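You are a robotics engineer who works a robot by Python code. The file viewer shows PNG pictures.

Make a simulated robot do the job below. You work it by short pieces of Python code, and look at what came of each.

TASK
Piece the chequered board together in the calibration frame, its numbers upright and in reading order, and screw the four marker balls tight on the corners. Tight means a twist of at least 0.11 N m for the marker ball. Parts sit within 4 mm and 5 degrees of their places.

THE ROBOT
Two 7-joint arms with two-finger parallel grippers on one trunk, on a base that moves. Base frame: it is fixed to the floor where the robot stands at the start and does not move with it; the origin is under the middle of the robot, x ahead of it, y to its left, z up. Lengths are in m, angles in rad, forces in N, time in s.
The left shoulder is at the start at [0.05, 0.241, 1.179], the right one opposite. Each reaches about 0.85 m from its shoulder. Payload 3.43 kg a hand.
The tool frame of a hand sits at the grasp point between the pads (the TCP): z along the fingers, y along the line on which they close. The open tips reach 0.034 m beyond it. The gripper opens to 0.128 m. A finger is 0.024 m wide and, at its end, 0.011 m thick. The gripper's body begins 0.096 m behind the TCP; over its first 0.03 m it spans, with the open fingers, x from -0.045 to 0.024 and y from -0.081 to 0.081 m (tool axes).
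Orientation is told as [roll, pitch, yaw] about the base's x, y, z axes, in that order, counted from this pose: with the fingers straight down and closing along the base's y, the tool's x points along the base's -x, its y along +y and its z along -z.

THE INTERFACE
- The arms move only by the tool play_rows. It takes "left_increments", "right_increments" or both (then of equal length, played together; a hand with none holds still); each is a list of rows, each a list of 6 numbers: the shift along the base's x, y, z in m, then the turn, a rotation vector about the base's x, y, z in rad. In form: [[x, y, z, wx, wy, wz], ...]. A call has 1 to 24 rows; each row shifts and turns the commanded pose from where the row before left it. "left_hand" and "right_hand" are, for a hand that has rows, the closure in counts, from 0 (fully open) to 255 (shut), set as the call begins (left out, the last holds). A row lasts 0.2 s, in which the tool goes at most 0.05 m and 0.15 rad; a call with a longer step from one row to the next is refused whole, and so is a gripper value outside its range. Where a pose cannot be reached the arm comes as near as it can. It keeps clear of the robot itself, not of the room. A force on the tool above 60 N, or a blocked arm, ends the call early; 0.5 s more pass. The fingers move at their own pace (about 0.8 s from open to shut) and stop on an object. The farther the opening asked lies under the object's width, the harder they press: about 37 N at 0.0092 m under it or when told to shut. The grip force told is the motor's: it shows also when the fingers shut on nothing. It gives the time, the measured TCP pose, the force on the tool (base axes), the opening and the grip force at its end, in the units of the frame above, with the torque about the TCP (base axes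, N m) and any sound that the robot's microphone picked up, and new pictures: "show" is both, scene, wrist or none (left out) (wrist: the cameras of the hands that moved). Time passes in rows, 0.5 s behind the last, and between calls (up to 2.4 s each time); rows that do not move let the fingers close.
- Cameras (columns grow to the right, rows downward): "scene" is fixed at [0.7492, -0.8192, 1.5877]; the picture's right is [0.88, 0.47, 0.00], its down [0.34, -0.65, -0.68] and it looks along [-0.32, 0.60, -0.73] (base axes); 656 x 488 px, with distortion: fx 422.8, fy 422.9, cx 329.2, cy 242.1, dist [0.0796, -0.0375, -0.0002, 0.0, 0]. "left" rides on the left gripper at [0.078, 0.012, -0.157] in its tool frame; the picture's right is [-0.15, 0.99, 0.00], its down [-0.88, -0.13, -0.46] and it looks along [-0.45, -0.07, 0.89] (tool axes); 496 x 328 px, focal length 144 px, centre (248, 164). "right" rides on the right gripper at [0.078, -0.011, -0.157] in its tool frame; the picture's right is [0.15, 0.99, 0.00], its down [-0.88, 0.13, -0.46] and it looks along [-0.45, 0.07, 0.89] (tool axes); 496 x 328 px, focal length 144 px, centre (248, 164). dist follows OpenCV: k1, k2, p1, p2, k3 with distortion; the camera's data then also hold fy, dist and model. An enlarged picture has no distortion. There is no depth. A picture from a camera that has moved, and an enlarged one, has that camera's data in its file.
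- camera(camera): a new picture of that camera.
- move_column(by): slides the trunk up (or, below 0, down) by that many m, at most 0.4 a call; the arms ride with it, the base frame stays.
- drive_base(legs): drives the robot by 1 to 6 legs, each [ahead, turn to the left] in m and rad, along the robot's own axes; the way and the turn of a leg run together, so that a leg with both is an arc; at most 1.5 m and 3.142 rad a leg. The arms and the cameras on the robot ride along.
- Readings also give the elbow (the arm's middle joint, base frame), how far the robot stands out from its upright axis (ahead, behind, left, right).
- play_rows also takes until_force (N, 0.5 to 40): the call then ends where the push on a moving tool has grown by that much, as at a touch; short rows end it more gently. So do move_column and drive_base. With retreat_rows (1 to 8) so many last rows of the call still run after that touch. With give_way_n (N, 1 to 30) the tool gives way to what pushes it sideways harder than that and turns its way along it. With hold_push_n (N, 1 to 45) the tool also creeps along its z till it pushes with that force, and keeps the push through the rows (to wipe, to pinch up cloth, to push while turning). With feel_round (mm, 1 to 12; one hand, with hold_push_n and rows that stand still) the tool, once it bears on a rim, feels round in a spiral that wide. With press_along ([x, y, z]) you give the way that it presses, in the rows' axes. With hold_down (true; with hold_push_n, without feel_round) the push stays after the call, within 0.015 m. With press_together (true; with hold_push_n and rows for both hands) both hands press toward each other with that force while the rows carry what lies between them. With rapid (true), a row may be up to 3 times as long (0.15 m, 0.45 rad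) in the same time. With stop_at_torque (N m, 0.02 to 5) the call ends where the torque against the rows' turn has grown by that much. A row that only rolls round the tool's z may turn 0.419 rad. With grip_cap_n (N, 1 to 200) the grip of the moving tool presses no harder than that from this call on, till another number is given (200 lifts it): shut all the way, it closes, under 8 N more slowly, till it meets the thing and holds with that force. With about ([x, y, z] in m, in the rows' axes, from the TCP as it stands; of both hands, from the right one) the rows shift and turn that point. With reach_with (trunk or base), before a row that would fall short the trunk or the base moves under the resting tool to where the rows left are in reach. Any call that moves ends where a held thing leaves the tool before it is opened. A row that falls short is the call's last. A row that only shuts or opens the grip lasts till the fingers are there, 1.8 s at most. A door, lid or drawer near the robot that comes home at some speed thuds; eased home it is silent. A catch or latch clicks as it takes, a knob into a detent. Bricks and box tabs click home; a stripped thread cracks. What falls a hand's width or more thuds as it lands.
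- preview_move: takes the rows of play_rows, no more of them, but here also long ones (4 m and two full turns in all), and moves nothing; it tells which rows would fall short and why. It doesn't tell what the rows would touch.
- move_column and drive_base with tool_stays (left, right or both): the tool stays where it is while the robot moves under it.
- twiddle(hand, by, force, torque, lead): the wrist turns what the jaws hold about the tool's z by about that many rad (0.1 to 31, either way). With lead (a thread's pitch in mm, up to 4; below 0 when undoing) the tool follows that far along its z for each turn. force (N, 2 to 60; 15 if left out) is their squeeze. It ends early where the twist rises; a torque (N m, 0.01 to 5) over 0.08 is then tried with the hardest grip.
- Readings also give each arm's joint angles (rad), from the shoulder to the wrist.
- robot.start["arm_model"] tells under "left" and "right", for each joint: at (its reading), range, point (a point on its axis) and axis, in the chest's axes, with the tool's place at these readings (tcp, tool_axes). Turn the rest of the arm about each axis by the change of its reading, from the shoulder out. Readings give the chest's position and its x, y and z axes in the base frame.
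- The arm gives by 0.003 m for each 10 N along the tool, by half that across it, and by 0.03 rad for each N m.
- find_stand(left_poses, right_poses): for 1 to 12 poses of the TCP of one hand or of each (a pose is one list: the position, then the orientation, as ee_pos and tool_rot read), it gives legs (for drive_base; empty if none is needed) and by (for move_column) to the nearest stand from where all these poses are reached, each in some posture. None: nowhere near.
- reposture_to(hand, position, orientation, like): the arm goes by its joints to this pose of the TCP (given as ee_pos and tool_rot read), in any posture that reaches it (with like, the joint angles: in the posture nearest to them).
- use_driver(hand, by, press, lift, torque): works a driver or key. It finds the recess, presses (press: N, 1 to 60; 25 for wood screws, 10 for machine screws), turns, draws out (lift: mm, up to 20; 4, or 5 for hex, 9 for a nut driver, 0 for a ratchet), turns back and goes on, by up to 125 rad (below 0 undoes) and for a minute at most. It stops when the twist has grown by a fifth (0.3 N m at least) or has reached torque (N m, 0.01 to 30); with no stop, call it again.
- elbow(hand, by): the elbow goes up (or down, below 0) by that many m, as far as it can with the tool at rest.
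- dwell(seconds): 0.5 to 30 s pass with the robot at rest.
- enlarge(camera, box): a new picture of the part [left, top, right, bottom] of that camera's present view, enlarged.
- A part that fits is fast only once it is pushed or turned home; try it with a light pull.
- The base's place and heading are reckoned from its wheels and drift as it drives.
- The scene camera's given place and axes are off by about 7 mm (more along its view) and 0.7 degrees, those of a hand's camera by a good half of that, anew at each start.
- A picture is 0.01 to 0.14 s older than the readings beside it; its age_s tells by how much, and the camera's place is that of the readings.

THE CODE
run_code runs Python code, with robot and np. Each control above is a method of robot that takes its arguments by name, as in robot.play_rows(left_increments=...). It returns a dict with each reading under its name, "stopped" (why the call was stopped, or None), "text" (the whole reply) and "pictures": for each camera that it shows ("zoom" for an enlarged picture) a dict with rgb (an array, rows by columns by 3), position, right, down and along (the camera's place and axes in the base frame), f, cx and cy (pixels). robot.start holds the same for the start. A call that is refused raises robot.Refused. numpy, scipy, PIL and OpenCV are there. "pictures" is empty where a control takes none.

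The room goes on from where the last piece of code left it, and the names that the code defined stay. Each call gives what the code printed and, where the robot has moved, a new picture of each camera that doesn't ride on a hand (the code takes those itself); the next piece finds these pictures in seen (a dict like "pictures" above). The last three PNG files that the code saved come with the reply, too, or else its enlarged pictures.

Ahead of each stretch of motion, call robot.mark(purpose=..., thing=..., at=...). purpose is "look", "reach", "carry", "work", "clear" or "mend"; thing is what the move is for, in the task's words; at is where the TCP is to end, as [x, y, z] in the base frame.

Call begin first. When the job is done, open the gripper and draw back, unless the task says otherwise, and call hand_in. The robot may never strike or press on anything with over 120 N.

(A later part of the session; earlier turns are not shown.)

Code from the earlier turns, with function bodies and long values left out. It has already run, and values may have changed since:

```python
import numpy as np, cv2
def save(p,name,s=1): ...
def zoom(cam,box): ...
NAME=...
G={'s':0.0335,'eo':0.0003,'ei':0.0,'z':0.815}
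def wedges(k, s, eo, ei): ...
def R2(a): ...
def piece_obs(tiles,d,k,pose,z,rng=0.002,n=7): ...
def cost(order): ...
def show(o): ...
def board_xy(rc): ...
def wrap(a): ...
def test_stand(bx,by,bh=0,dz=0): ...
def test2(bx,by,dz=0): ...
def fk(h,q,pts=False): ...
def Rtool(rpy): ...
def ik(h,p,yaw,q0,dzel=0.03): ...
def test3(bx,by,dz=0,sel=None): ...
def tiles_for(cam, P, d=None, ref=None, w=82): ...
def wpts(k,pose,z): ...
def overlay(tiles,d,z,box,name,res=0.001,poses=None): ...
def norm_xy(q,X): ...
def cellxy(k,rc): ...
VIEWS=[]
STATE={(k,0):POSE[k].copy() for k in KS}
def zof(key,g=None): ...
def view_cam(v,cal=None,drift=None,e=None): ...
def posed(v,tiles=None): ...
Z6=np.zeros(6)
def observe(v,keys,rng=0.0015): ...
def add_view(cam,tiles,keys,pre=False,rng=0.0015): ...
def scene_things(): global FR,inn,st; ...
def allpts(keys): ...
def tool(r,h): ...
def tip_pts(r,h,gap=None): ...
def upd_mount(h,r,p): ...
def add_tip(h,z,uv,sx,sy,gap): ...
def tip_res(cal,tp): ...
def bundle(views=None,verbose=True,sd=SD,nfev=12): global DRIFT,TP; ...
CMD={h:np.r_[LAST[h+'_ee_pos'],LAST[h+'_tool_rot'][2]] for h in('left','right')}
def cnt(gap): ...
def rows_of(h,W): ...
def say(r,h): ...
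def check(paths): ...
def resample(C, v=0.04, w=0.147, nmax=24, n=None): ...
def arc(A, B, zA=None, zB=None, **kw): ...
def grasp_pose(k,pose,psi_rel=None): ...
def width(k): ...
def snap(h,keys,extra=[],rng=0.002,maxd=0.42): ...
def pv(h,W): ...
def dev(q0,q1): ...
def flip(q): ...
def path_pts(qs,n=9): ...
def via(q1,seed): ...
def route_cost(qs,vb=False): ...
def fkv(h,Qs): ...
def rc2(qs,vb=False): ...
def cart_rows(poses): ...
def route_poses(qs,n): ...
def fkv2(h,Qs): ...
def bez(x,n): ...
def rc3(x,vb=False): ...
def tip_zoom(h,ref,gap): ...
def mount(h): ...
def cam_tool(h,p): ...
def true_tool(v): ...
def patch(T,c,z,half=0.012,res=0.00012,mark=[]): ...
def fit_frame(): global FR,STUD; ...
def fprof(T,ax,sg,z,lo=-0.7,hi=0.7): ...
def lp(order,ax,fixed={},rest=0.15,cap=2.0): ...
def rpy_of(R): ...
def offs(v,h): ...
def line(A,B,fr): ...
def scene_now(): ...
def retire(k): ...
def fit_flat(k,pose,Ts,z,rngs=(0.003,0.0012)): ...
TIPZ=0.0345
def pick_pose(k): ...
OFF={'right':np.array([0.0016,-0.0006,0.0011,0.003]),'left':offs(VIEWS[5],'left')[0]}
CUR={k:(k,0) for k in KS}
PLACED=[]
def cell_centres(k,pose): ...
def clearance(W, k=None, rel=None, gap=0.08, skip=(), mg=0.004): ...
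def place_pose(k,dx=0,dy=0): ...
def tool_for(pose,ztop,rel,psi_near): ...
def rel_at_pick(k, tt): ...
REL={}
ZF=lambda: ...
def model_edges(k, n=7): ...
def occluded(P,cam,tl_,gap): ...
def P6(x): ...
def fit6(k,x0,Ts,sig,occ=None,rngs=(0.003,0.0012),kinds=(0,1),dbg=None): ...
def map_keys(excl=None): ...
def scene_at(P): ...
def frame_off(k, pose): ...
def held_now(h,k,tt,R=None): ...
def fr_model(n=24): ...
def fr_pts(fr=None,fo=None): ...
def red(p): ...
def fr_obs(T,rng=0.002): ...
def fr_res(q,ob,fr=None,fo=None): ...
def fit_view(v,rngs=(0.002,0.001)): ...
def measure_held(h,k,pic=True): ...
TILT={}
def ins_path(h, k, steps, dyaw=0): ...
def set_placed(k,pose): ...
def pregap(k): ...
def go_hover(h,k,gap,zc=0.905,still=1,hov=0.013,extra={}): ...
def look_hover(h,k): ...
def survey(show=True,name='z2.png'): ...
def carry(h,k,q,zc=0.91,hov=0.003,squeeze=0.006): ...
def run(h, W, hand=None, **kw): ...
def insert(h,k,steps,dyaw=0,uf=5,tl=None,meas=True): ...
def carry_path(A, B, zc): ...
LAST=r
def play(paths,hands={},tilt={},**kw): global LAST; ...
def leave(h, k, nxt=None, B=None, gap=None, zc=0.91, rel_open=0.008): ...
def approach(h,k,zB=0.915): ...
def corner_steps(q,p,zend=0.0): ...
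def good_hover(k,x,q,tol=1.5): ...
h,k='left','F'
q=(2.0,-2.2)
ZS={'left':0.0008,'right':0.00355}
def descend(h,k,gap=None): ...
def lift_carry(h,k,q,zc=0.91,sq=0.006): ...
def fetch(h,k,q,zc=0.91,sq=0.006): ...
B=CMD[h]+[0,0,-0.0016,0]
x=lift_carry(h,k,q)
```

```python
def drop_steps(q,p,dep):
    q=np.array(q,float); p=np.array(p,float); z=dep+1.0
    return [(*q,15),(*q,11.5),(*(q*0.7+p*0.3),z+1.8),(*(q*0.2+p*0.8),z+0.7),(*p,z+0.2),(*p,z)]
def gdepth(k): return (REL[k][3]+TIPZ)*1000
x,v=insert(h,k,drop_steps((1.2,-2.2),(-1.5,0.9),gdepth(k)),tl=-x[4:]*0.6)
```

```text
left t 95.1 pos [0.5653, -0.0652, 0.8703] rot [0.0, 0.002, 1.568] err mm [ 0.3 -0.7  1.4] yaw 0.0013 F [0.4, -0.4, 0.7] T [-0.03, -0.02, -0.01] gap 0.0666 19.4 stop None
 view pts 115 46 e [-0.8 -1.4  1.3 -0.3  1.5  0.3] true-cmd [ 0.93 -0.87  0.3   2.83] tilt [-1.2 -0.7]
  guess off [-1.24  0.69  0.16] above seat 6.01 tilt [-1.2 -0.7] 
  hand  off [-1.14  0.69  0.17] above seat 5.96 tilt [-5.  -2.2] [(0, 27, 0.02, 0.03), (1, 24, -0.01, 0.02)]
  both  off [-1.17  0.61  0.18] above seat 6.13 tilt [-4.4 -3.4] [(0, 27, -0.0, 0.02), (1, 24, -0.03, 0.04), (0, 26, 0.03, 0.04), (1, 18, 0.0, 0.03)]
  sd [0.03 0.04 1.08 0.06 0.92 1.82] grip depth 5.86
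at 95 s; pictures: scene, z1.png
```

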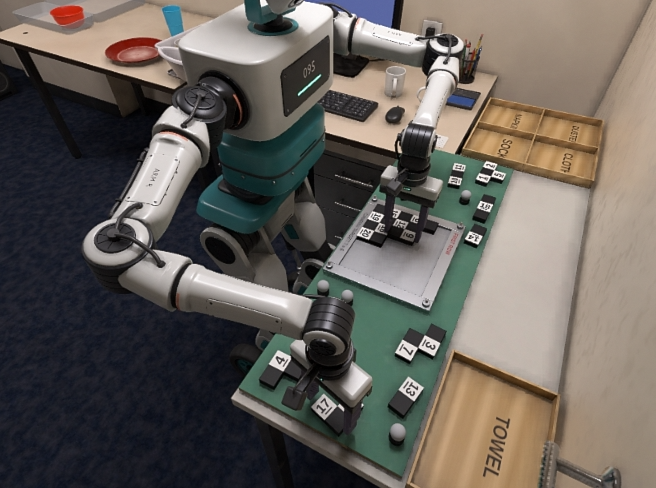

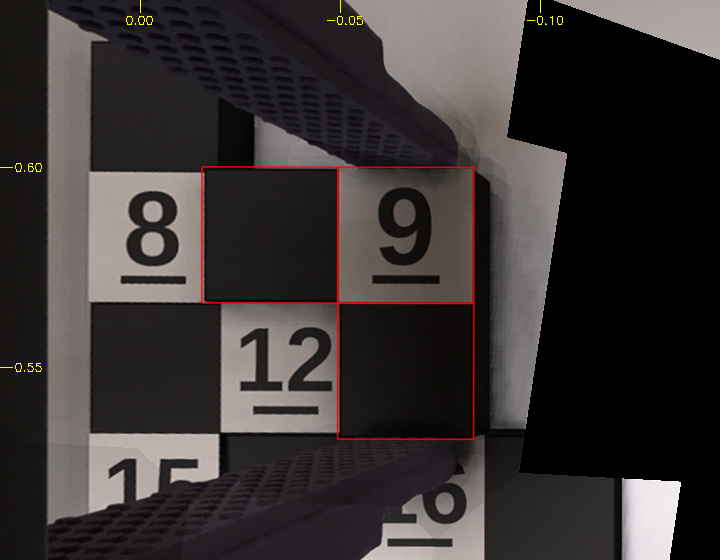

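```python
set_placed('F',x); r=leave('left','F','A',rel_open=0.006); Ts=survey()
def flat_check(k,Ts):
    x_,sd,info=fit6(k,np.r_[STATE[CUR[k]],ZF(),0,0],[Ts],np.array([.002,.002,.02,.002,.03,.03]),rngs=(0.002,0.001)); print(' ',k,'height %.2f'%((x_[3]-ZF())*1000),'tilt',(x_[4:]*1000).round(1),(sd[3:]*1000).round(1),info)
flat_check('F',Ts); save(zoom('scene',[350,195,450,260]),'z1.png',1.5); print(look_hover('left','A'))
```

```text
rows 15 clear {} {}
left t 96.4 pos [0.5749, -0.0356, 0.9049] rot [0.003, 0.0, 1.688] err mm [-0.2 -0.4  0.9] yaw -0.0006 F [0.8, -0.2, 0.6] T [0.0, 0.05, 0.04] gap 0.0735 0.1 stop None
left t 99.2 pos [0.6919, 0.2983, 0.8683] rot [0.0, -0.004, 3.085] err mm [ 1.  -1.5 -0.2] yaw 0.0033 F [-0.9, 0.0, 0.4] T [0.01, 0.0, -0.01] gap 0.1118 0.0 stop None
 placed {'O': [-0.06, -0.85, 0.06, 36], 'M': [-0.47, -0.75, 0.1, 36], 'L': [-0.52, -1.3, 0.1, 36], 'H': [-0.64, 0.05, 0.16, 72], 'D': [-1.14, 0.42, -0.1, 36], 'F': [-1.01, 0.64, 0.14, 36]} frame [-0.08, -0.23]
  F height 0.46 tilt [4.6 1.3] [0.6 1.3 1.8] [(0, 36, -0.08, 0.08), (1, 36, 0.02, 0.03)]
 true-cmd [ 1.62 -1.19 -0.27  2.3 ] tilt [1.7 3.1] piece shift [-0.01  0.02 -0.44] 100 0.043 {'A': 78, 'G': 42, 'J': 21, 'K': 28}
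True
at 99 s; pictures: scene, z2.png, z1.png
```

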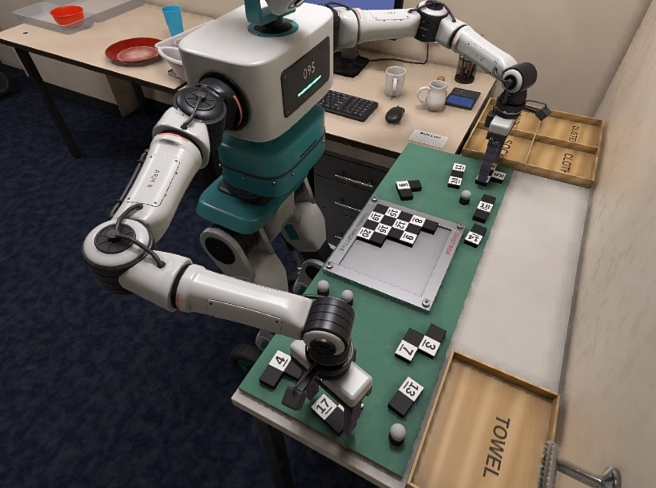

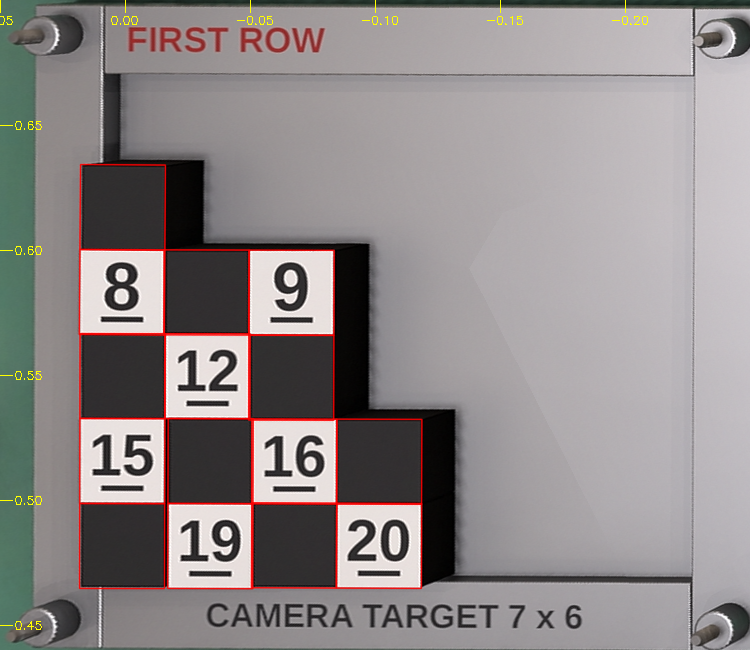

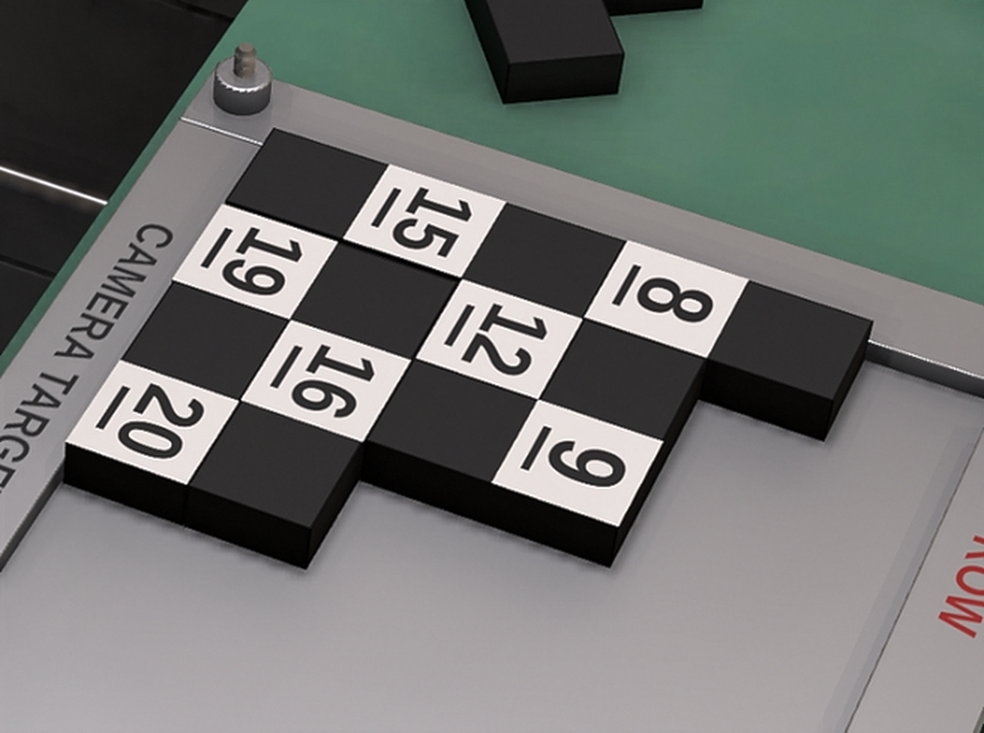

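```python
h,k='right','N'; q=(2.2,-3.0)
x=fetch(h,k,q,zc=0.915)
if x is not None and good_hover(k,x,q): x,v=insert(h,k,corner_steps(q,(-0.9,1.6)),tl=-x[4:]*0.6)
```

```text
true-cmd [-0.68  0.19  3.7   2.7 ] tilt [ 0.2 -5.3] piece shift [ 0.01 -0.01  0.69] 72 0.022 {'C': 28, 'N': 56}
right t 100.2 pos [0.6069, -0.5387, 0.8559] rot [-0.004, -0.002, 1.295] err mm [-0.9  0.4  3.6] yaw 0.0006 F [-0.3, 0.0, 0.5] T [-0.01, 0.05, -0.02] gap 0.0778 0.1 stop None
 true-cmd [-0.94  0.15  3.89 -0.87] tilt [ 0.4 -5.2] piece shift [ 0.01 -0.01  0.35] 72 0.014 {'C': 28, 'N': 56}
 to goal [-0.25 -0.04  0.31 -3.57]
 rows 29 clear {'O': np.float64(3.0), 'M': np.float64(3.0)}
right t 102.2 pos [0.6002, -0.511, 0.9063] rot [-0.004, 0.001, 1.523] err mm [-0.5  1.1  2.3] yaw -0.0012 F [0.0, 0.4, 0.1] T [0.01, 0.02, 0.02] gap 0.0666 22.1 stop None
right t 107.5 pos [0.5013, -0.1354, 0.8815] rot [-0.004, 0.001, -1.575] err mm [-0.6  2.3  3.8] yaw -0.0002 F [-1.0, 0.3, -0.6] T [0.0, 0.02, -0.04] gap 0.0666 21.9 stop None
 view pts 87 42 e [-0.4 -0.3  2.3 -0.1 -0.  -0.3] true-cmd [0.62 0.33 3.43 2.95] tilt [1.1 2.4]
  guess off [ 3.8  -2.83  0.22] above seat 17.03 tilt [1.1 2.4] 
  hand  off [ 3.65 -2.61  0.38] above seat 17.21 tilt [-2.1  6.8] [(0, 42, 0.0, 0.01)]
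  both  off [ 3.59 -2.28  0.31] above seat 18.02 tilt [1.8 3.9] [(0, 42, -0.02, 0.03), (0, 23, -0.05, 0.05)]
  sd [0.03 0.07 0.96 0.16 2.22 3.42] grip depth 5.88
right t 108.9 pos [0.4976, -0.1315, 0.8637] rot [-0.002, -0.001, -1.577] err mm [0.1 2.3 4.1] yaw 0.0033 F [-1.0, -1.0, 1.4] T [-0.01, -0.07, -0.06] gap 0.0666 21.9 stop None
 view pts 149 41 e [ 1.6  1.1  2.8  0.2  0.4 -0.6] true-cmd [1.34 0.81 4.3  6.33] tilt [1.6 1. ]
  guess off [-0.15  2.06  0.19] above seat 0.88 tilt [1.6 1. ] 
  hand  off [-0.05  1.72  0.22] above seat 0.13 tilt [-2.5  3. ] [(0, 53, -0.01, 0.02), (1, 1, -0.02, 0.02)]
  both  off [-0.14  1.98  0.11] above seat 0.70 tilt [-4.  -0.2] [(0, 53, -0.05, 0.05), (1, 1, -0.12, 0.12), (0, 60, -0.0, 0.04), (1, 9, -0.05, 0.05)]
  sd [0.03 0.03 0.75 0.04 0.84 1.29] grip depth 5.71
at 109 s; pictures: scene, z1.png
```

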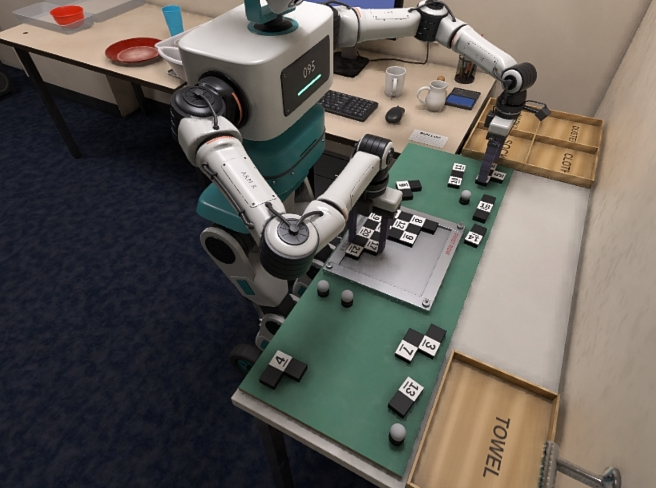

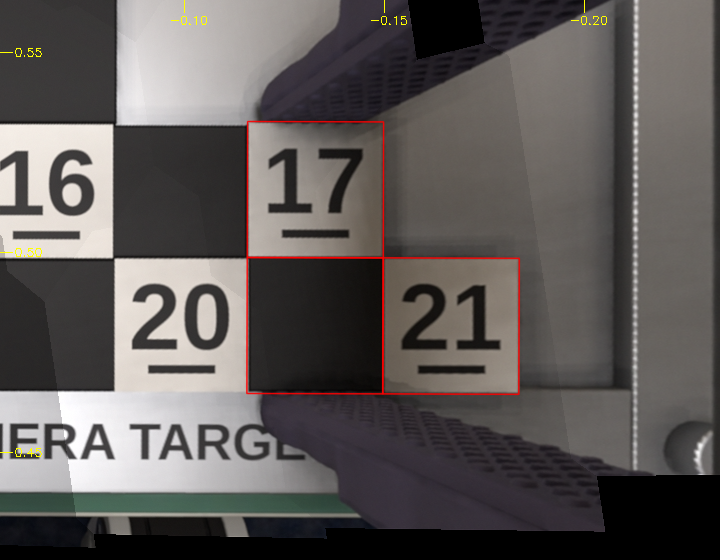

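```python
set_placed('N',x); r=leave('right','N','I'); survey()
h,k='right','I'; q=(2.2,-2.2)
x=fetch(h,k,q)
```

```text
rows 17 clear {'c': np.float64(-17.2)} {}
right t 113.2 pos [0.7131, -0.4451, 0.8679] rot [-0.003, 0.002, 2.913] err mm [-0.9  3.3  3. ] yaw 0.0043 F [0.1, 0.9, -0.2] T [-0.04, 0.01, -0.01] gap 0.0779 0.0 stop None
 placed {'O': ('unseen', 18), 'M': ('unseen', 18), 'L': ('unseen', 18), 'H': [-0.64, 0.53, 0.07, 72], 'D': [-1.14, 0.42, -0.09, 36], 'F': [-1.01, 0.64, 0.14, 36], 'N': [-0.28, 2.23, 0.09, 72]} frame [-0.1, -0.25]
 true-cmd [-0.48  2.19  3.44  3.5 ] tilt [-0.2 -3.9] piece shift [-0.01  0.01 -0.07] 36 0.022 {'B': 32, 'I': 28}
right t 114.4 pos [0.7156, -0.4479, 0.8571] rot [-0.003, 0.003, 2.913] err mm [-0.3  1.9  4.5] yaw 0.0014 F [-0.3, 0.4, -0.9] T [-0.06, 0.0, 0.0] gap 0.0779 0.0 stop None
 true-cmd [0.16 1.44 3.87 1.34] tilt [ 0.5 -3.2] piece shift [-0.    0.    0.26] 36 0.032 {'B': 32, 'I': 28}
 to goal [ 0.64 -0.75  0.22 -2.16]
 rows 16 clear {'F': np.float64(3.0), 'M': np.float64(3.0), 'N': np.float64(3.0)}
right t 118.2 pos [0.5516, -0.1197, 0.8815] rot [-0.005, -0.001, 3.135] err mm [-1.1  1.9  3.5] yaw -0.0004 F [-0.4, 0.0, 0.2] T [0.0, 0.01, 0.01] gap 0.0664 18.2 stop None
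 view pts 274 83 e [0.  0.9 0.7 0.6 1.  0.6] true-cmd [-0.43  1.85  3.89 -0.66] tilt [4.  2.3]
  guess off [ 1.61 -1.79 -0.11] above seat 17.51 tilt [4.  2.3] 
  hand  off [ 1.33 -1.49  0.06] above seat 17.39 tilt [ 9.7 -0. ] [(0, 26, 0.0, 0.02), (1, 5, -0.08, 0.08)]
  both  off [ 1.46 -1.46  0.08] above seat 17.75 tilt [ 9.4 -6.5] [(0, 26, 0.02, 0.03), (1, 5, -0.08, 0.08), (0, 12, -0.04, 0.04)]
  sd [0.05 0.04 2.79 0.13 5.62 3.29] grip depth 4.82
at 118 s; pictures: scene, z2.png, z1.png
```

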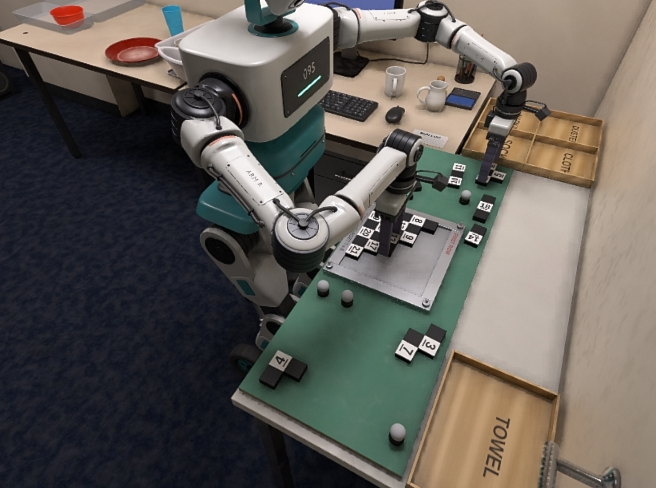

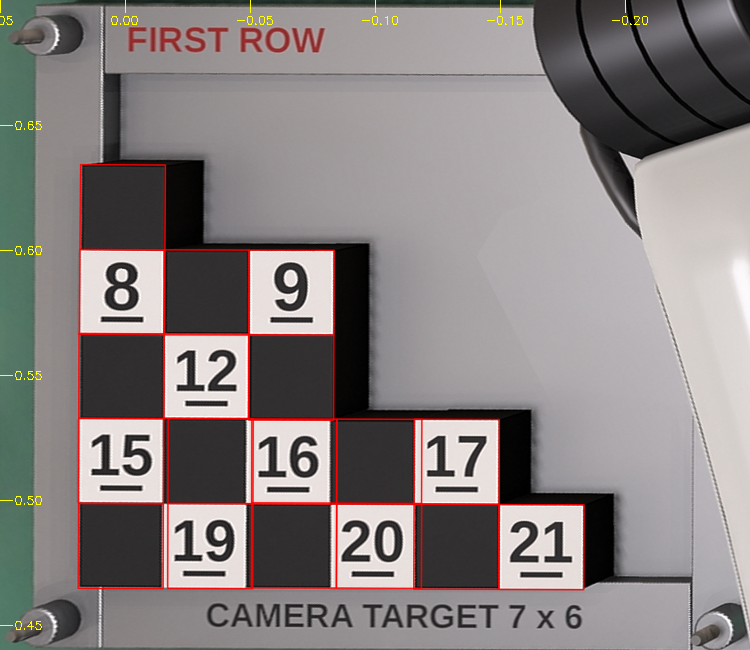

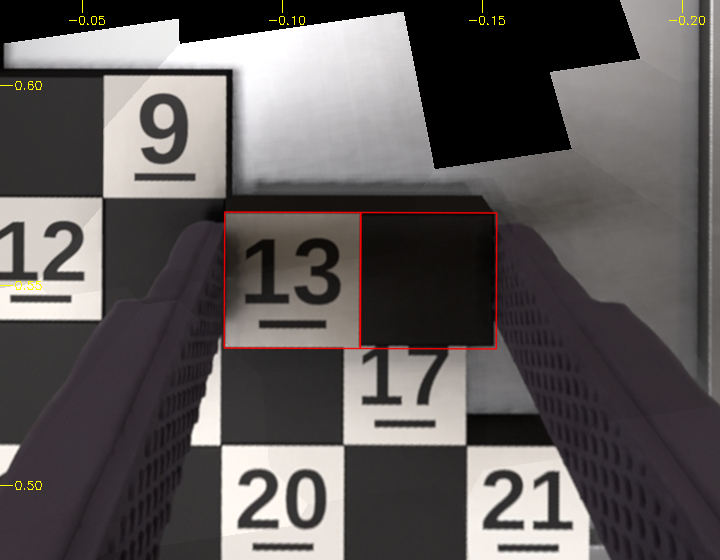

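```python
def survey(show=True,name='z2.png'):
    P=allpts([CUR[k] for k in PLACED]); Ts,T=scene_at(P+list(fr_pts()[0][::3])); out={}
    for k in PLACED:
        p,n,e=fit_flat(k,STATE[CUR[k]],[Ts],ZF(),rngs=(0.0032,0.001))
        ob=piece_obs(Ts,Z6,k,p,ZF(),0.001); E=wedges(k,G['s'],0,0); dirs={abs(int(E[i][1][0])) for i in set(ob[0])}
        if n>=16 and e<0.1 and len(dirs)==2:
            if np.abs((p-STATE[CUR[k]])*[1,1,0.03]).max()>0.00012: set_placed(k,p)
            out[k]=frame_off(k,p).tolist()+[n]
        else: out[k]=('unseen',n)
    fo=fr_obs(Ts); r=fr_res(Ts[0],fo)*1000
    print(' placed',out,'frame',[round(float(np.median(r[fo[0]//24==s])),2) for s in np.unique(fo[0]//24)])
    if show: overlay(Ts,Z6,ZF(),(0.44,0.70,-0.25,0.05),name,0.0004,poses={k:STATE[CUR[k]] for k in PLACED})
    return Ts
for k_,dy in (('L',1.1),('M',1.65),('O',1.65)): set_placed(k_,place_pose(k_,frame_off(k_,STATE[CUR[k_]])[0],dy))
survey(False); VIEWS.pop(); x,v=measure_held(h,k,False)
x,v=insert(h,k,drop_steps((1.5,-1.5),(-1.5,1.2),gdepth(k)),tl=-x[4:]*0.5)
```

```text
placed {'O': [-0.38, 1.66, 0.06, 36], 'M': ('unseen', 12), 'L': [-0.43, 1.09, -0.09, 21], 'H': [-0.66, 0.59, -0.0, 16], 'D': [-1.14, 0.42, -0.09, 36], 'F': [-1.01, 0.65, 0.13, 36], 'N': [-0.26, 2.23, 0.07, 62]} frame [-0.19, -0.24]
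 view pts 302 84 e [0.1 0.9 0.7 0.6 1.  0.7] true-cmd [-0.42  1.82  3.89 -0.65] tilt [4.1 2.3]
  guess off [ 1.46 -1.5   0.08] above seat 17.76 tilt [4.1 2.3] 
  hand  off [ 1.4  -1.52  0.06] above seat 17.54 tilt [11.  -1.4] [(0, 26, 0.0, 0.03), (1, 5, -0.05, 0.05)]
  both  off [ 1.48 -1.5   0.04] above seat 17.82 tilt [12.  -7.5] [(0, 26, 0.02, 0.03), (1, 5, -0.05, 0.05), (0, 12, -0.05, 0.05)]
  sd [0.06 0.04 2.78 0.13 5.58 3.33] grip depth 4.88
right t 119.6 pos [0.548, -0.1178, 0.87] rot [0.007, -0.005, 3.135] err mm [-1.7  1.1  3.9] yaw 0.0004 F [-0.7, 0.4, 0.3] T [-0.01, 0.0, -0.02] gap 0.0664 18.0 stop None
 view pts 289 73 e [ 0.1  0.7  0.6  0.4 -1.   0.4] true-cmd [0.28 1.21 3.8  0.21] tilt [-7.6  6.3]
  guess off [-0.79  0.59  0.05] above seat 5.79 tilt [-7.6  6.3] 
  hand  off [-0.91  0.22  0.15] above seat 5.52 tilt [-1.5  2. ] [(0, 27, 0.01, 0.02), (1, 9, -0.04, 0.04)]
  both  off [-0.92  0.23  0.1 ] above seat 5.57 tilt [ 0.6 -0.5] [(0, 27, 0.01, 0.02), (1, 9, -0.04, 0.04), (0, 12, -0.02, 0.03)]
  sd [0.05 0.04 2.7  0.13 5.44 3.18] grip depth 4.66
at 120 s; pictures: scene, z1.png
```

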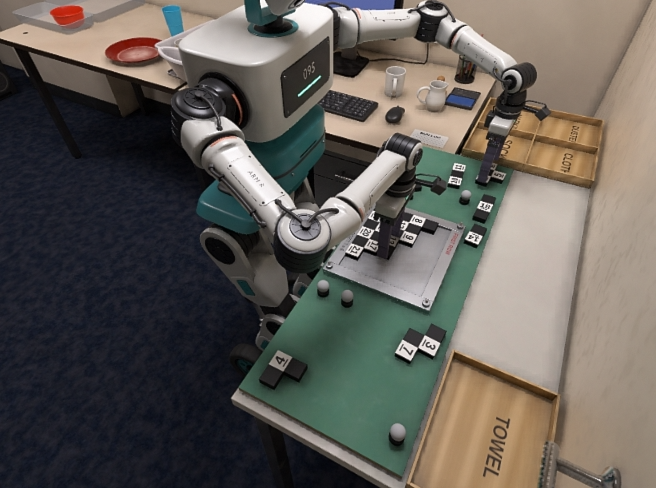

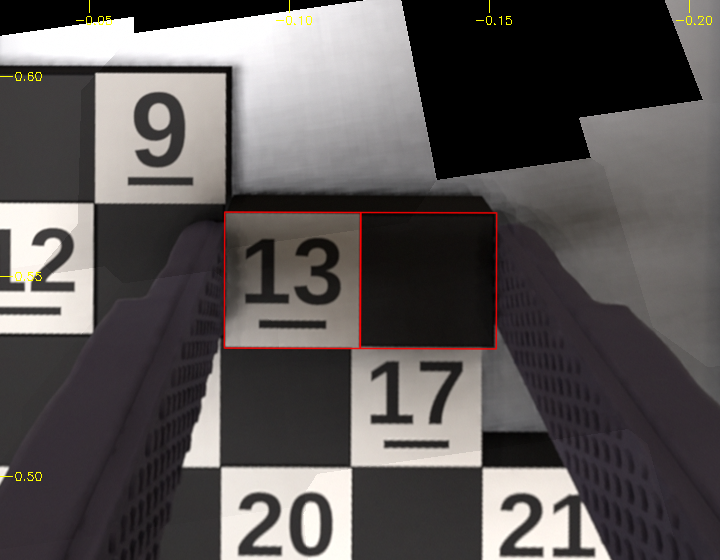

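```python
set_placed('I',x)
B=pick_pose('C')-OFF['right']+[0,0,0.013,0]; W=resample(carry_path(CMD['right'],B,0.915)); cl=clearance(W[1:]+OFF['right'],gap=0.078); print(cl)
if all(c>2 for c in cl.values()):
    r=leave('right','I','C',rel_open=0.006,zc=0.915); Ts=survey(); flat_check('I',Ts); print(look_hover('right','C'),LAST['right_joint angles'],LAST['right_elbow'])
    h,k='left','A'; q=(0.8,-2.2)
    x=fetch(h,k,q,zc=0.915,sq=0.007)
```

```text
{}
 rows 15 clear {} {}
right t 123.4 pos [0.4886, -0.4924, 0.8702] rot [0.005, -0.005, 1.562] err mm [-1.3  2.4  5.2] yaw -0.0035 F [0.5, -0.1, -0.5] T [0.02, 0.01, 0.01] gap 0.0776 0.0 stop None
 placed {'O': [-0.38, 1.66, 0.06, 36], 'M': [-0.73, 1.68, 0.02, 36], 'L': [-0.48, 1.06, -0.05, 36], 'H': [-0.64, 0.53, 0.07, 72], 'D': [-1.14, 0.42, -0.1, 36], 'F': [-1.01, 0.64, 0.15, 36], 'N': [-0.3, 2.22, 0.08, 72], 'I': [-0.78, 0.65, 0.16, 36]} frame [-0.1, -0.25]
  I height -1.06 tilt [ 0.7 -8.3] [1.  2.3 3.7] [(0, 36, -0.03, 0.04), (1, 9, 0.03, 0.03)]
 true-cmd [-0.45  2.23  4.33 -2.86] tilt [4.2 8. ] piece shift [-0.01 -0.    0.3 ] 36 0.024 {'C': 28}
True [1.033, 1.604, -1.306, 2.053, -1.677, 1.325, 2.046] [0.2223, -0.6068, 1.1816]
 true-cmd [ 1.57 -1.44 -0.21  1.23] tilt [2.3 1.6] piece shift [-0.01  0.02 -0.45] 102 0.041 {'A': 80, 'G': 42, 'J': 21, 'K': 28}
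left t 124.5 pos [0.6917, 0.2989, 0.8551] rot [0.0, -0.004, 3.085] err mm [ 1.4 -1.4 -0.2] yaw 0.0017 F [-0.5, 0.5, 0.1] T [0.02, 0.01, 0.0] gap 0.1118 0.0 stop None
 true-cmd [ 1.88 -0.98  0.31 -0.69] tilt [2.3 2.5] piece shift [ 0.01 -0.    0.1 ] 100 0.052 {'A': 77, 'G': 34, 'J': 12, 'K': 28}
 to goal [ 0.31  0.46 -0.24 -1.91]
 rows 27 clear {'D': np.float64(3.0), 'F': np.float64(3.0)}
left t 126.2 pos [0.691, 0.2899, 0.8961] rot [0.004, -0.008, 2.994] err mm [ 1.9 -0.7 -1.2] yaw 0.0001 F [0.3, 0.3, -0.1] T [0.01, 0.0, 0.01] gap 0.1004 21.9 stop None
left t 131.2 pos [0.6517, -0.0343, 0.881] rot [-0.003, -0.003, -0.001] err mm [0.8 0.3 0.3] yaw 0.0032 F [-0.5, -0.8, 0.1] T [-0.01, 0.01, 0.02] gap 0.1004 22.0 stop None
 view pts 348 57 e [ 0.2 -0.3  2.   0.2 -0.3  0. ] true-cmd [ 1.45 -0.12 -0.13  5.  ] tilt [-4.1 -2.6]
  guess off [ 0.37 -1.38  0.33] above seat 17.06 tilt [-4.1 -2.6] 
  hand  off [ 0.17 -1.6   0.28] above seat 17.32 tilt [-1.   4.7] [(0, 71, -0.04, 0.04), (1, 6, -0.08, 0.08)]
  both  off [ 0.08 -1.59  0.28] above seat 17.61 tilt [-1.2  0.1] [(0, 72, -0.05, 0.05), (1, 6, -0.18, 0.18), (0, 35, -0.06, 0.06)]
  sd [0.03 0.02 0.7  0.07 1.55 1.41] grip depth 5.99
at 131 s; pictures: scene, z2.png, z1.png
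```

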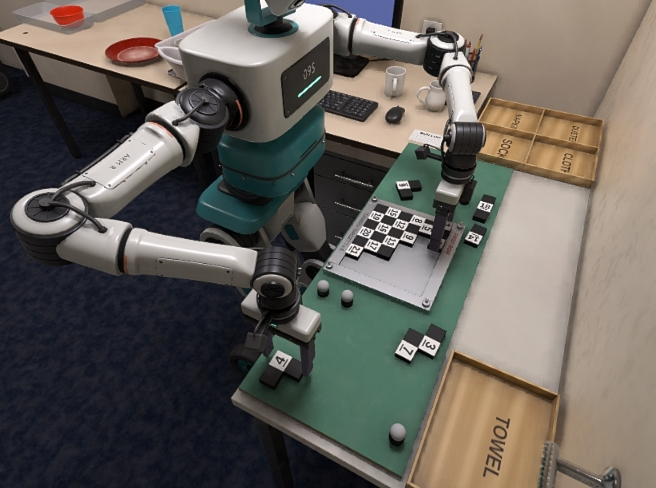

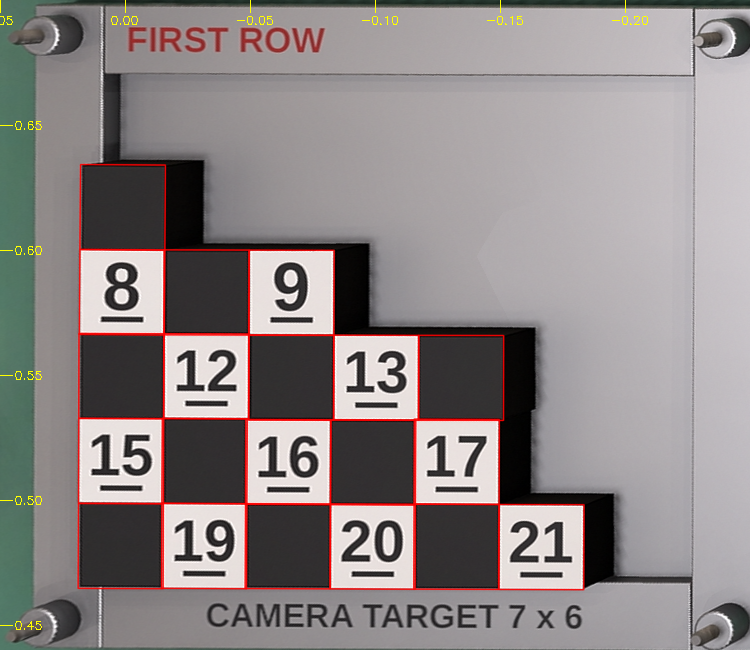

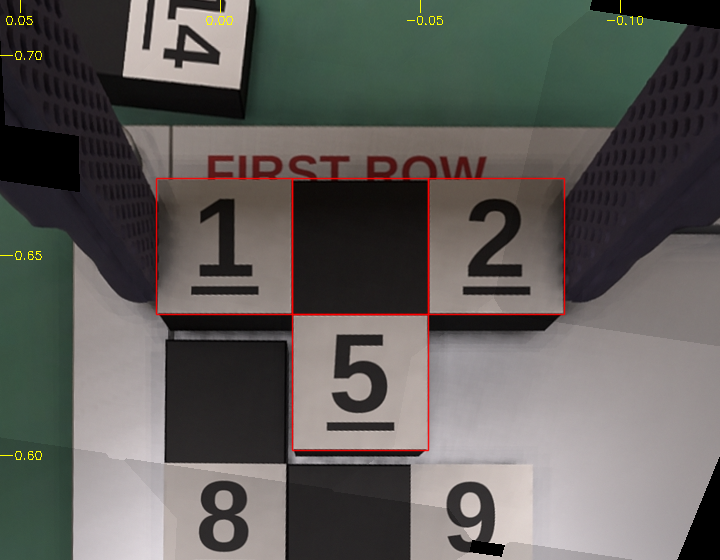

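```python
x,v=insert(h,k,[(-0.1,-1.6,15),(-0.3,-1.6,11),(-0.6,-1.6,7),(-0.6,-1.3,3),(0.2,0.1,1.2),(0.6,0.8,0.8),(0.6,0.8,0.0)],tl=-x[4:]*0.5)
```

```text
left t 132.7 pos [0.6524, -0.0324, 0.8644] rot [0.002, 0.0, -0.006] err mm [ 1.  -0.1  1.3] yaw 0.0031 F [0.5, -0.7, -0.2] T [-0.02, 0.0, 0.06] gap 0.1004 22.2 stop None
 view pts 318 48 e [ 0.6  0.7 -0.2  0.4  1.2 -0.3] true-cmd [ 1.32 -0.77  0.63  1.88] tilt [3.4 0.7]
  guess off [ 0.48  0.17 -0.18] above seat 0.77 tilt [3.4 0.7] 
  hand  off [ 0.47  0.39 -0.23] above seat 0.66 tilt [5.8 9.8] [(0, 68, -0.04, 0.04), (1, 9, -0.04, 0.04)]
  both  off [ 0.4   0.4  -0.23] above seat 0.95 tilt [5.4 4.2] [(0, 68, -0.04, 0.04), (1, 9, -0.16, 0.16), (0, 40, -0.04, 0.05)]
  sd [0.03 0.02 0.63 0.08 1.65 1.57] grip depth 6.17
at 133 s; pictures: scene, z1.png
```

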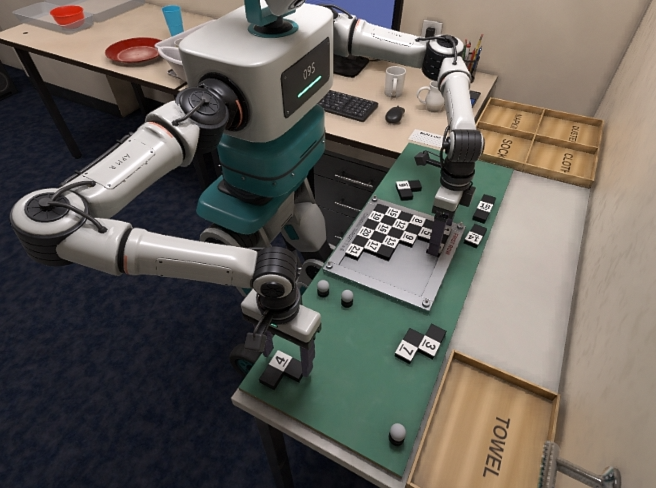

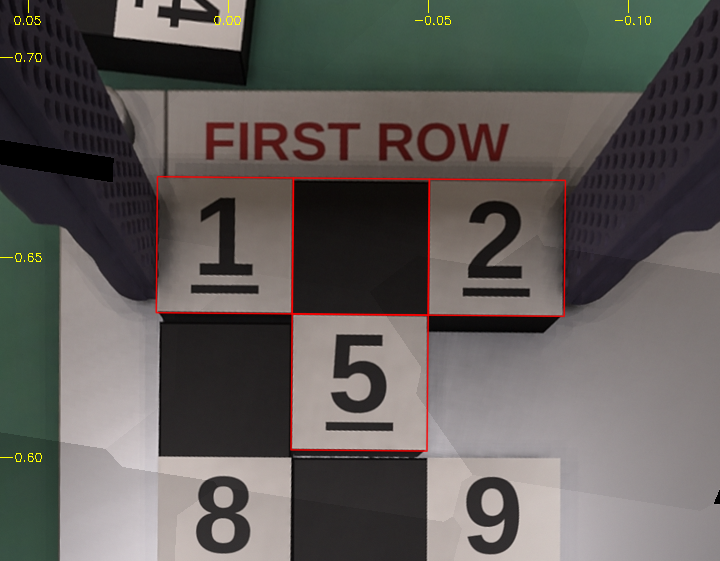

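```python
set_placed('A',x)
def safe_leave(h,k,nxt,zc=0.91,rel_open=0.008):
    B=pick_pose(nxt)-OFF[h]+[0,0,0.013,0]; W=resample(carry_path(CMD[h],B,zc)); ok=True
    for gp in (pregap(nxt),width(k)+rel_open):
        cl=clearance((W[1:] if gp==pregap(nxt) else W[1:5])+OFF[h],gap=gp,skip=(k,nxt)); print(' pre',cl); ok&=all(c>2 for c in cl.values())
    return leave(h,k,nxt,zc=zc,rel_open=rel_open) if ok else None
h,k='left','J'; q=(2.2,-1.8); x=None
if safe_leave('left','A','J',rel_open=0.006):
    survey(); x=fetch(h,k,q)
```

```text
pre {}
 pre {}
 rows 7 clear {} {'K': np.float64(8.2)}
left t 134.2 pos [0.6668, -0.0205, 0.9103] rot [0.001, -0.001, -0.029] err mm [ 0.1 -0.9  1.1] yaw 0.001 F [0.8, -0.7, 0.0] T [-0.01, -0.02, 0.04] gap 0.1075 0.0 stop None
left t 135.4 pos [0.7285, 0.0306, 0.8695] rot [0.001, 0.002, -0.107] err mm [1.7 0.1 0.9] yaw 0.0051 F [0.7, 0.8, -0.5] T [0.0, 0.0, -0.01] gap 0.0775 0.0 stop None
 placed {'O': [-0.46, 1.73, 0.09, 36], 'M': [-0.81, 1.76, 0.16, 36], 'L': [-0.63, 1.16, 0.12, 36], 'H': [-0.63, 0.55, 0.03, 72], 'D': [-1.14, 0.42, -0.08, 36], 'F': [-1.01, 0.64, 0.15, 36], 'N': [-0.36, 2.29, 0.09, 72], 'I': [-0.85, 0.68, 0.07, 36], 'A': [0.41, 0.45, -0.1, 108]} frame [0.01, -0.19]
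 true-cmd [2.22 0.03 1.   4.38] tilt [0.5 1.9] piece shift [-0.07  0.02 -0.52] 36 0.034 {'A': 75, 'D': 23, 'F': 28, 'G': 16, 'H': 11, 'I': 19, 'J': 28, 'K': 28}
left t 136.5 pos [0.7264, 0.028, 0.8563] rot [0.001, 0.0, -0.107] err mm [ 0.5 -1.7  0.7] yaw 0.0076 F [0.3, 0.6, -0.3] T [-0.01, -0.01, -0.03] gap 0.0775 0.1 stop None
 true-cmd [ 1.66 -1.02 -0.11  7.49] tilt [ 1.3 -0.1] piece shift [-0.05  0.03 -0.47] 34 0.053 {'A': 77, 'D': 19, 'F': 28, 'G': 13, 'H': 8, 'I': 15, 'J': 26, 'K': 28}
 to goal [-0.56 -1.05 -0.77  3.11]
 rows 17 clear {'I': np.float64(3.0), 'N': np.float64(3.0)}
left t 140.8 pos [0.5337, -0.1711, 0.8823] rot [0.005, -0.005, 1.56] err mm [ 0.6 -1.1  1.3] yaw 0.0016 F [-0.1, 0.1, -0.1] T [0.04, 0.02, -0.01] gap 0.0661 19.4 stop None
 view pts 127 28 e [ 0.4  0.4  2.3 -0.9  0.1  0.3] true-cmd [ 0.8  -0.71  0.4   2.87] tilt [3.9 4.5]
  guess off [ 1.33 -1.5  -0.26] above seat 18.01 tilt [3.9 4.5] 
  hand  off [ 1.32 -1.87 -0.33] above seat 17.45 tilt [-3.1  0.6] [(0, 26, -0.0, 0.02), (1, 9, -0.01, 0.02)]
  both  off [ 1.32 -1.95 -0.35] above seat 17.67 tilt [-4.5  0.6] [(0, 26, -0.01, 0.02), (1, 9, -0.03, 0.03), (0, 25, -0.0, 0.03), (1, 5, 0.02, 0.02)]
  sd [0.03 0.05 2.1  0.08 1.9  3.51] grip depth 5.23
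at 141 s; pictures: scene, z2.png, z1.png
```

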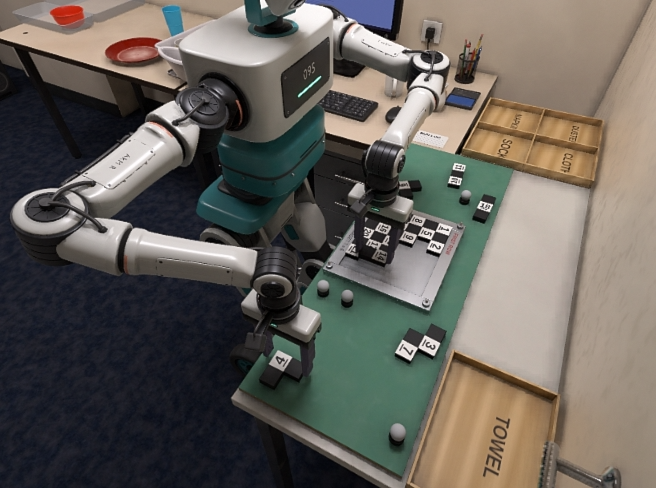

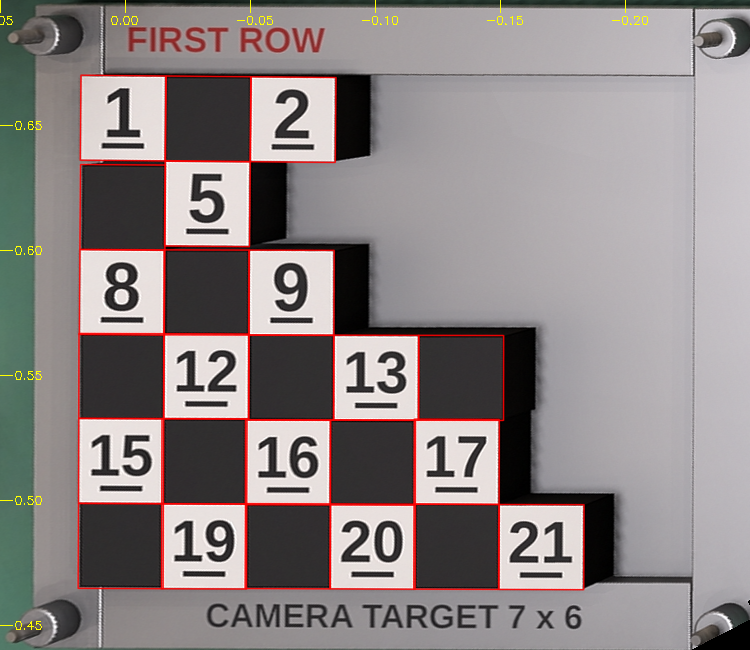

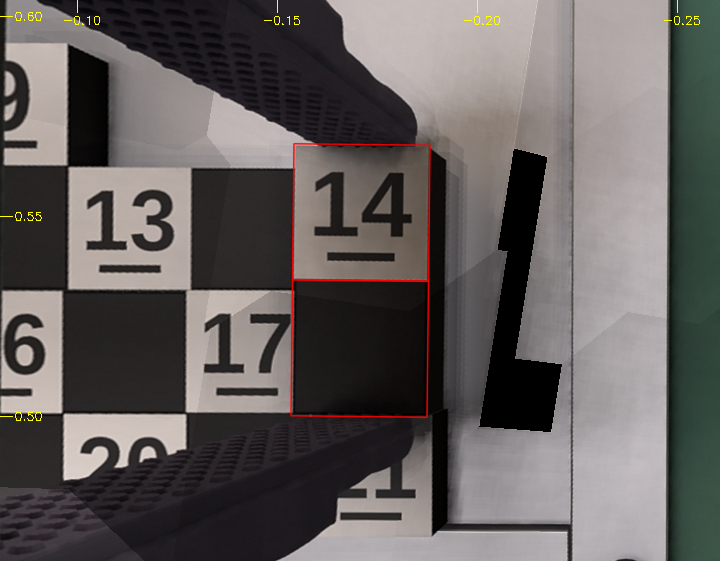

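```python
x,v=insert(h,k,drop_steps((1.3,-1.6),(-1.3,1.5),gdepth(k)),tl=-x[4:]*0.5)
```

```text
left t 142.2 pos [0.5321, -0.1677, 0.8698] rot [0.0, -0.006, 1.566] err mm [ 1.6 -1.1  0.2] yaw 0.0015 F [0.0, 0.0, -0.9] T [0.0, 0.0, 0.0] gap 0.0661 19.1 stop None
 view pts 120 27 e [-0.1  0.1  0.7  0.1  0.7  0.3] true-cmd [ 1.08 -0.84  0.15  3.13] tilt [6.6 0.1]
  guess off [-1.02  1.38  0.01] above seat 5.99 tilt [6.6 0.1] 
  hand  off [-0.88  1.61  0.03] above seat 5.64 tilt [ 2.1 -3.6] [(0, 27, -0.0, 0.02), (1, 9, -0.02, 0.02)]
  both  off [-0.86  1.59 -0.05] above seat 5.77 tilt [-0.4 -5.9] [(0, 27, 0.01, 0.02), (1, 9, -0.02, 0.02), (0, 25, -0.01, 0.03), (1, 9, -0.01, 0.02)]
  sd [0.03 0.05 1.96 0.08 1.94 3.11] grip depth 5.02
at 142 s; pictures: scene, z1.png
```

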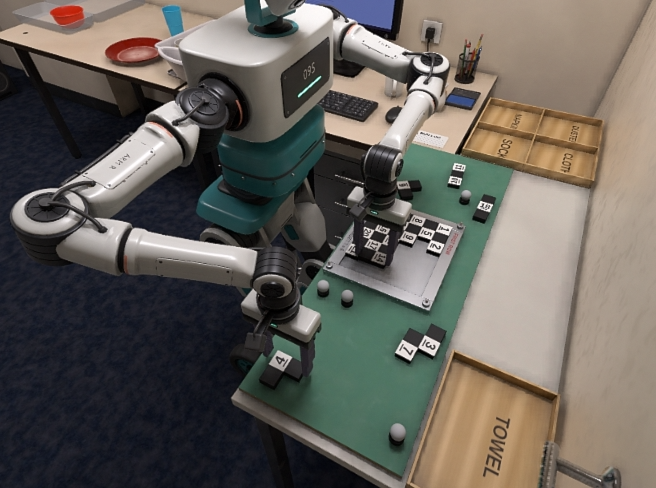

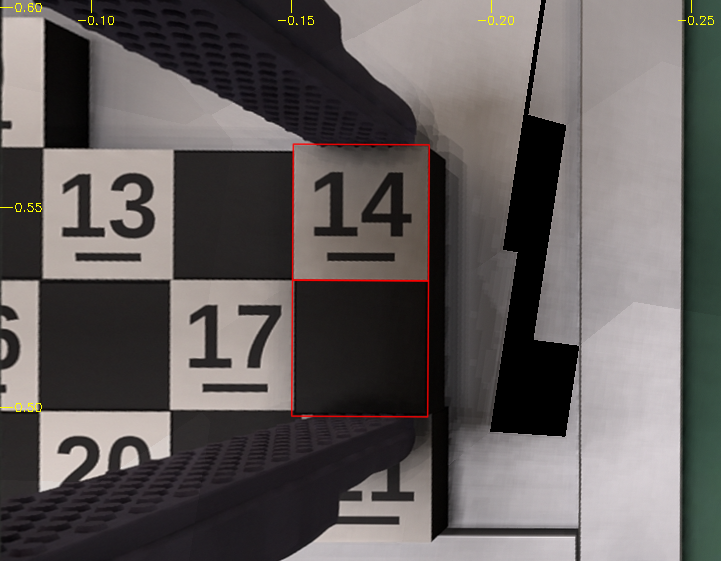

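```python
set_placed('J',x)
h,k='left','K'; q=(2.2,0.6); x=None
if safe_leave('left','J','K',zc=0.915,rel_open=0.006):
    Ts=survey(); flat_check('J',Ts)
    if look_hover(h,k) and descend(h,k):
        W=carry(h,k,q,0.92); cl=clearance(W[3:]+OFF[h],k,REL[k],width(k))
        if all(c>2 for c in cl.values()): x=lift_carry(h,k,q,0.92,0.007)
```

```text
pre {}
 pre {}
 rows 15 clear {} {}
left t 143.7 pos [0.5452, -0.1436, 0.9091] rot [-0.001, -0.004, 1.682] err mm [-0.1 -1.   1.1] yaw -0.0011 F [-0.4, 0.5, 0.5] T [-0.01, 0.03, 0.0] gap 0.0735 0.0 stop None
left t 146.6 pos [0.7216, 0.1426, 0.8687] rot [0.004, -0.005, 3.099] err mm [-0.4 -1.1  0. ] yaw 0.0006 F [-0.8, -0.8, 1.0] T [-0.01, 0.0, -0.01] gap 0.1125 0.1 stop None
 placed {'O': [-0.44, 1.72, 0.05, 36], 'M': [-0.83, 1.76, 0.15, 36], 'L': [-0.6, 1.11, -0.07, 36], 'H': [-0.63, 0.54, 0.04, 72], 'D': [-1.14, 0.42, -0.09, 36], 'F': [-1.0, 0.67, 0.12, 36], 'N': [-0.4, 2.29, 0.06, 72], 'I': [-0.86, 1.23, 0.01, 36], 'A': [0.41, 0.45, -0.1, 108], 'J': [-0.95, 1.8, -0.07, 36]} frame [-0.02, -0.21]
  J height -2.70 tilt [10.9 12. ] [0.9 2.7 3.5] [(0, 36, -0.08, 0.08), (1, 18, 0.03, 0.04)]
 true-cmd [-0.54 -1.61 -0.13  1.02] tilt [-3.2  5.1] piece shift [-0.04  0.    0.07] 36 0.044 {'A': 52, 'G': 14, 'K': 28}
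left t 147.6 pos [0.7234, 0.1437, 0.8564] rot [0.004, -0.003, 3.099] err mm [-0.2 -0.8  0.7] yaw -0.0015 F [-0.1, 0.2, 0.0] T [-0.02, 0.01, 0.01] gap 0.1125 0.0 stop None
 true-cmd [ 0.54 -0.92  0.8  -1.19] tilt [-3.2  4.3] piece shift [-0.01  0.02  0.29] 36 0.063 {'A': 50, 'F': 10, 'G': 6, 'K': 28}
 to goal [ 1.08  0.69  0.67 -2.21]
 rows 18 clear {'N': np.float64(3.0), 'J': np.float64(3.0)}
 rows 18 clear {'N': np.float64(3.0), 'J': np.float64(3.0)}
left t 152.1 pos [0.5161, -0.203, 0.8816] rot [-0.004, 0.003, 1.569] err mm [-1.  -0.7  0.5] yaw 0.0019 F [-0.1, -0.3, -1.1] T [0.01, 0.0, -0.02] gap 0.1002 21.7 stop None
 view pts 132 16 e [-0.8 -0.8 -0.5 -1.2  0.4  0.7] true-cmd [ 0.24 -0.01  0.03  4.54] tilt [-3.6 -2.9]
  guess off [1.89 1.51 0.33] above seat 16.73 tilt [-3.6 -2.9] 
  hand  off [2.09 1.48 0.45] above seat 16.63 tilt [-11.   -6.5] [(0, 35, 0.01, 0.02), (1, 14, -0.03, 0.03)]
  both  off [2.02 1.21 0.38] above seat 17.28 tilt [-12.7  -9.2] [(0, 35, -0.06, 0.06), (1, 14, -0.07, 0.07), (0, 36, 0.0, 0.06), (1, 10, -0.01, 0.04)]
  sd [0.02 0.05 1.67 0.07 1.69 2.5 ] grip depth 5.08
at 152 s; pictures: scene, z2.png, z1.png
```

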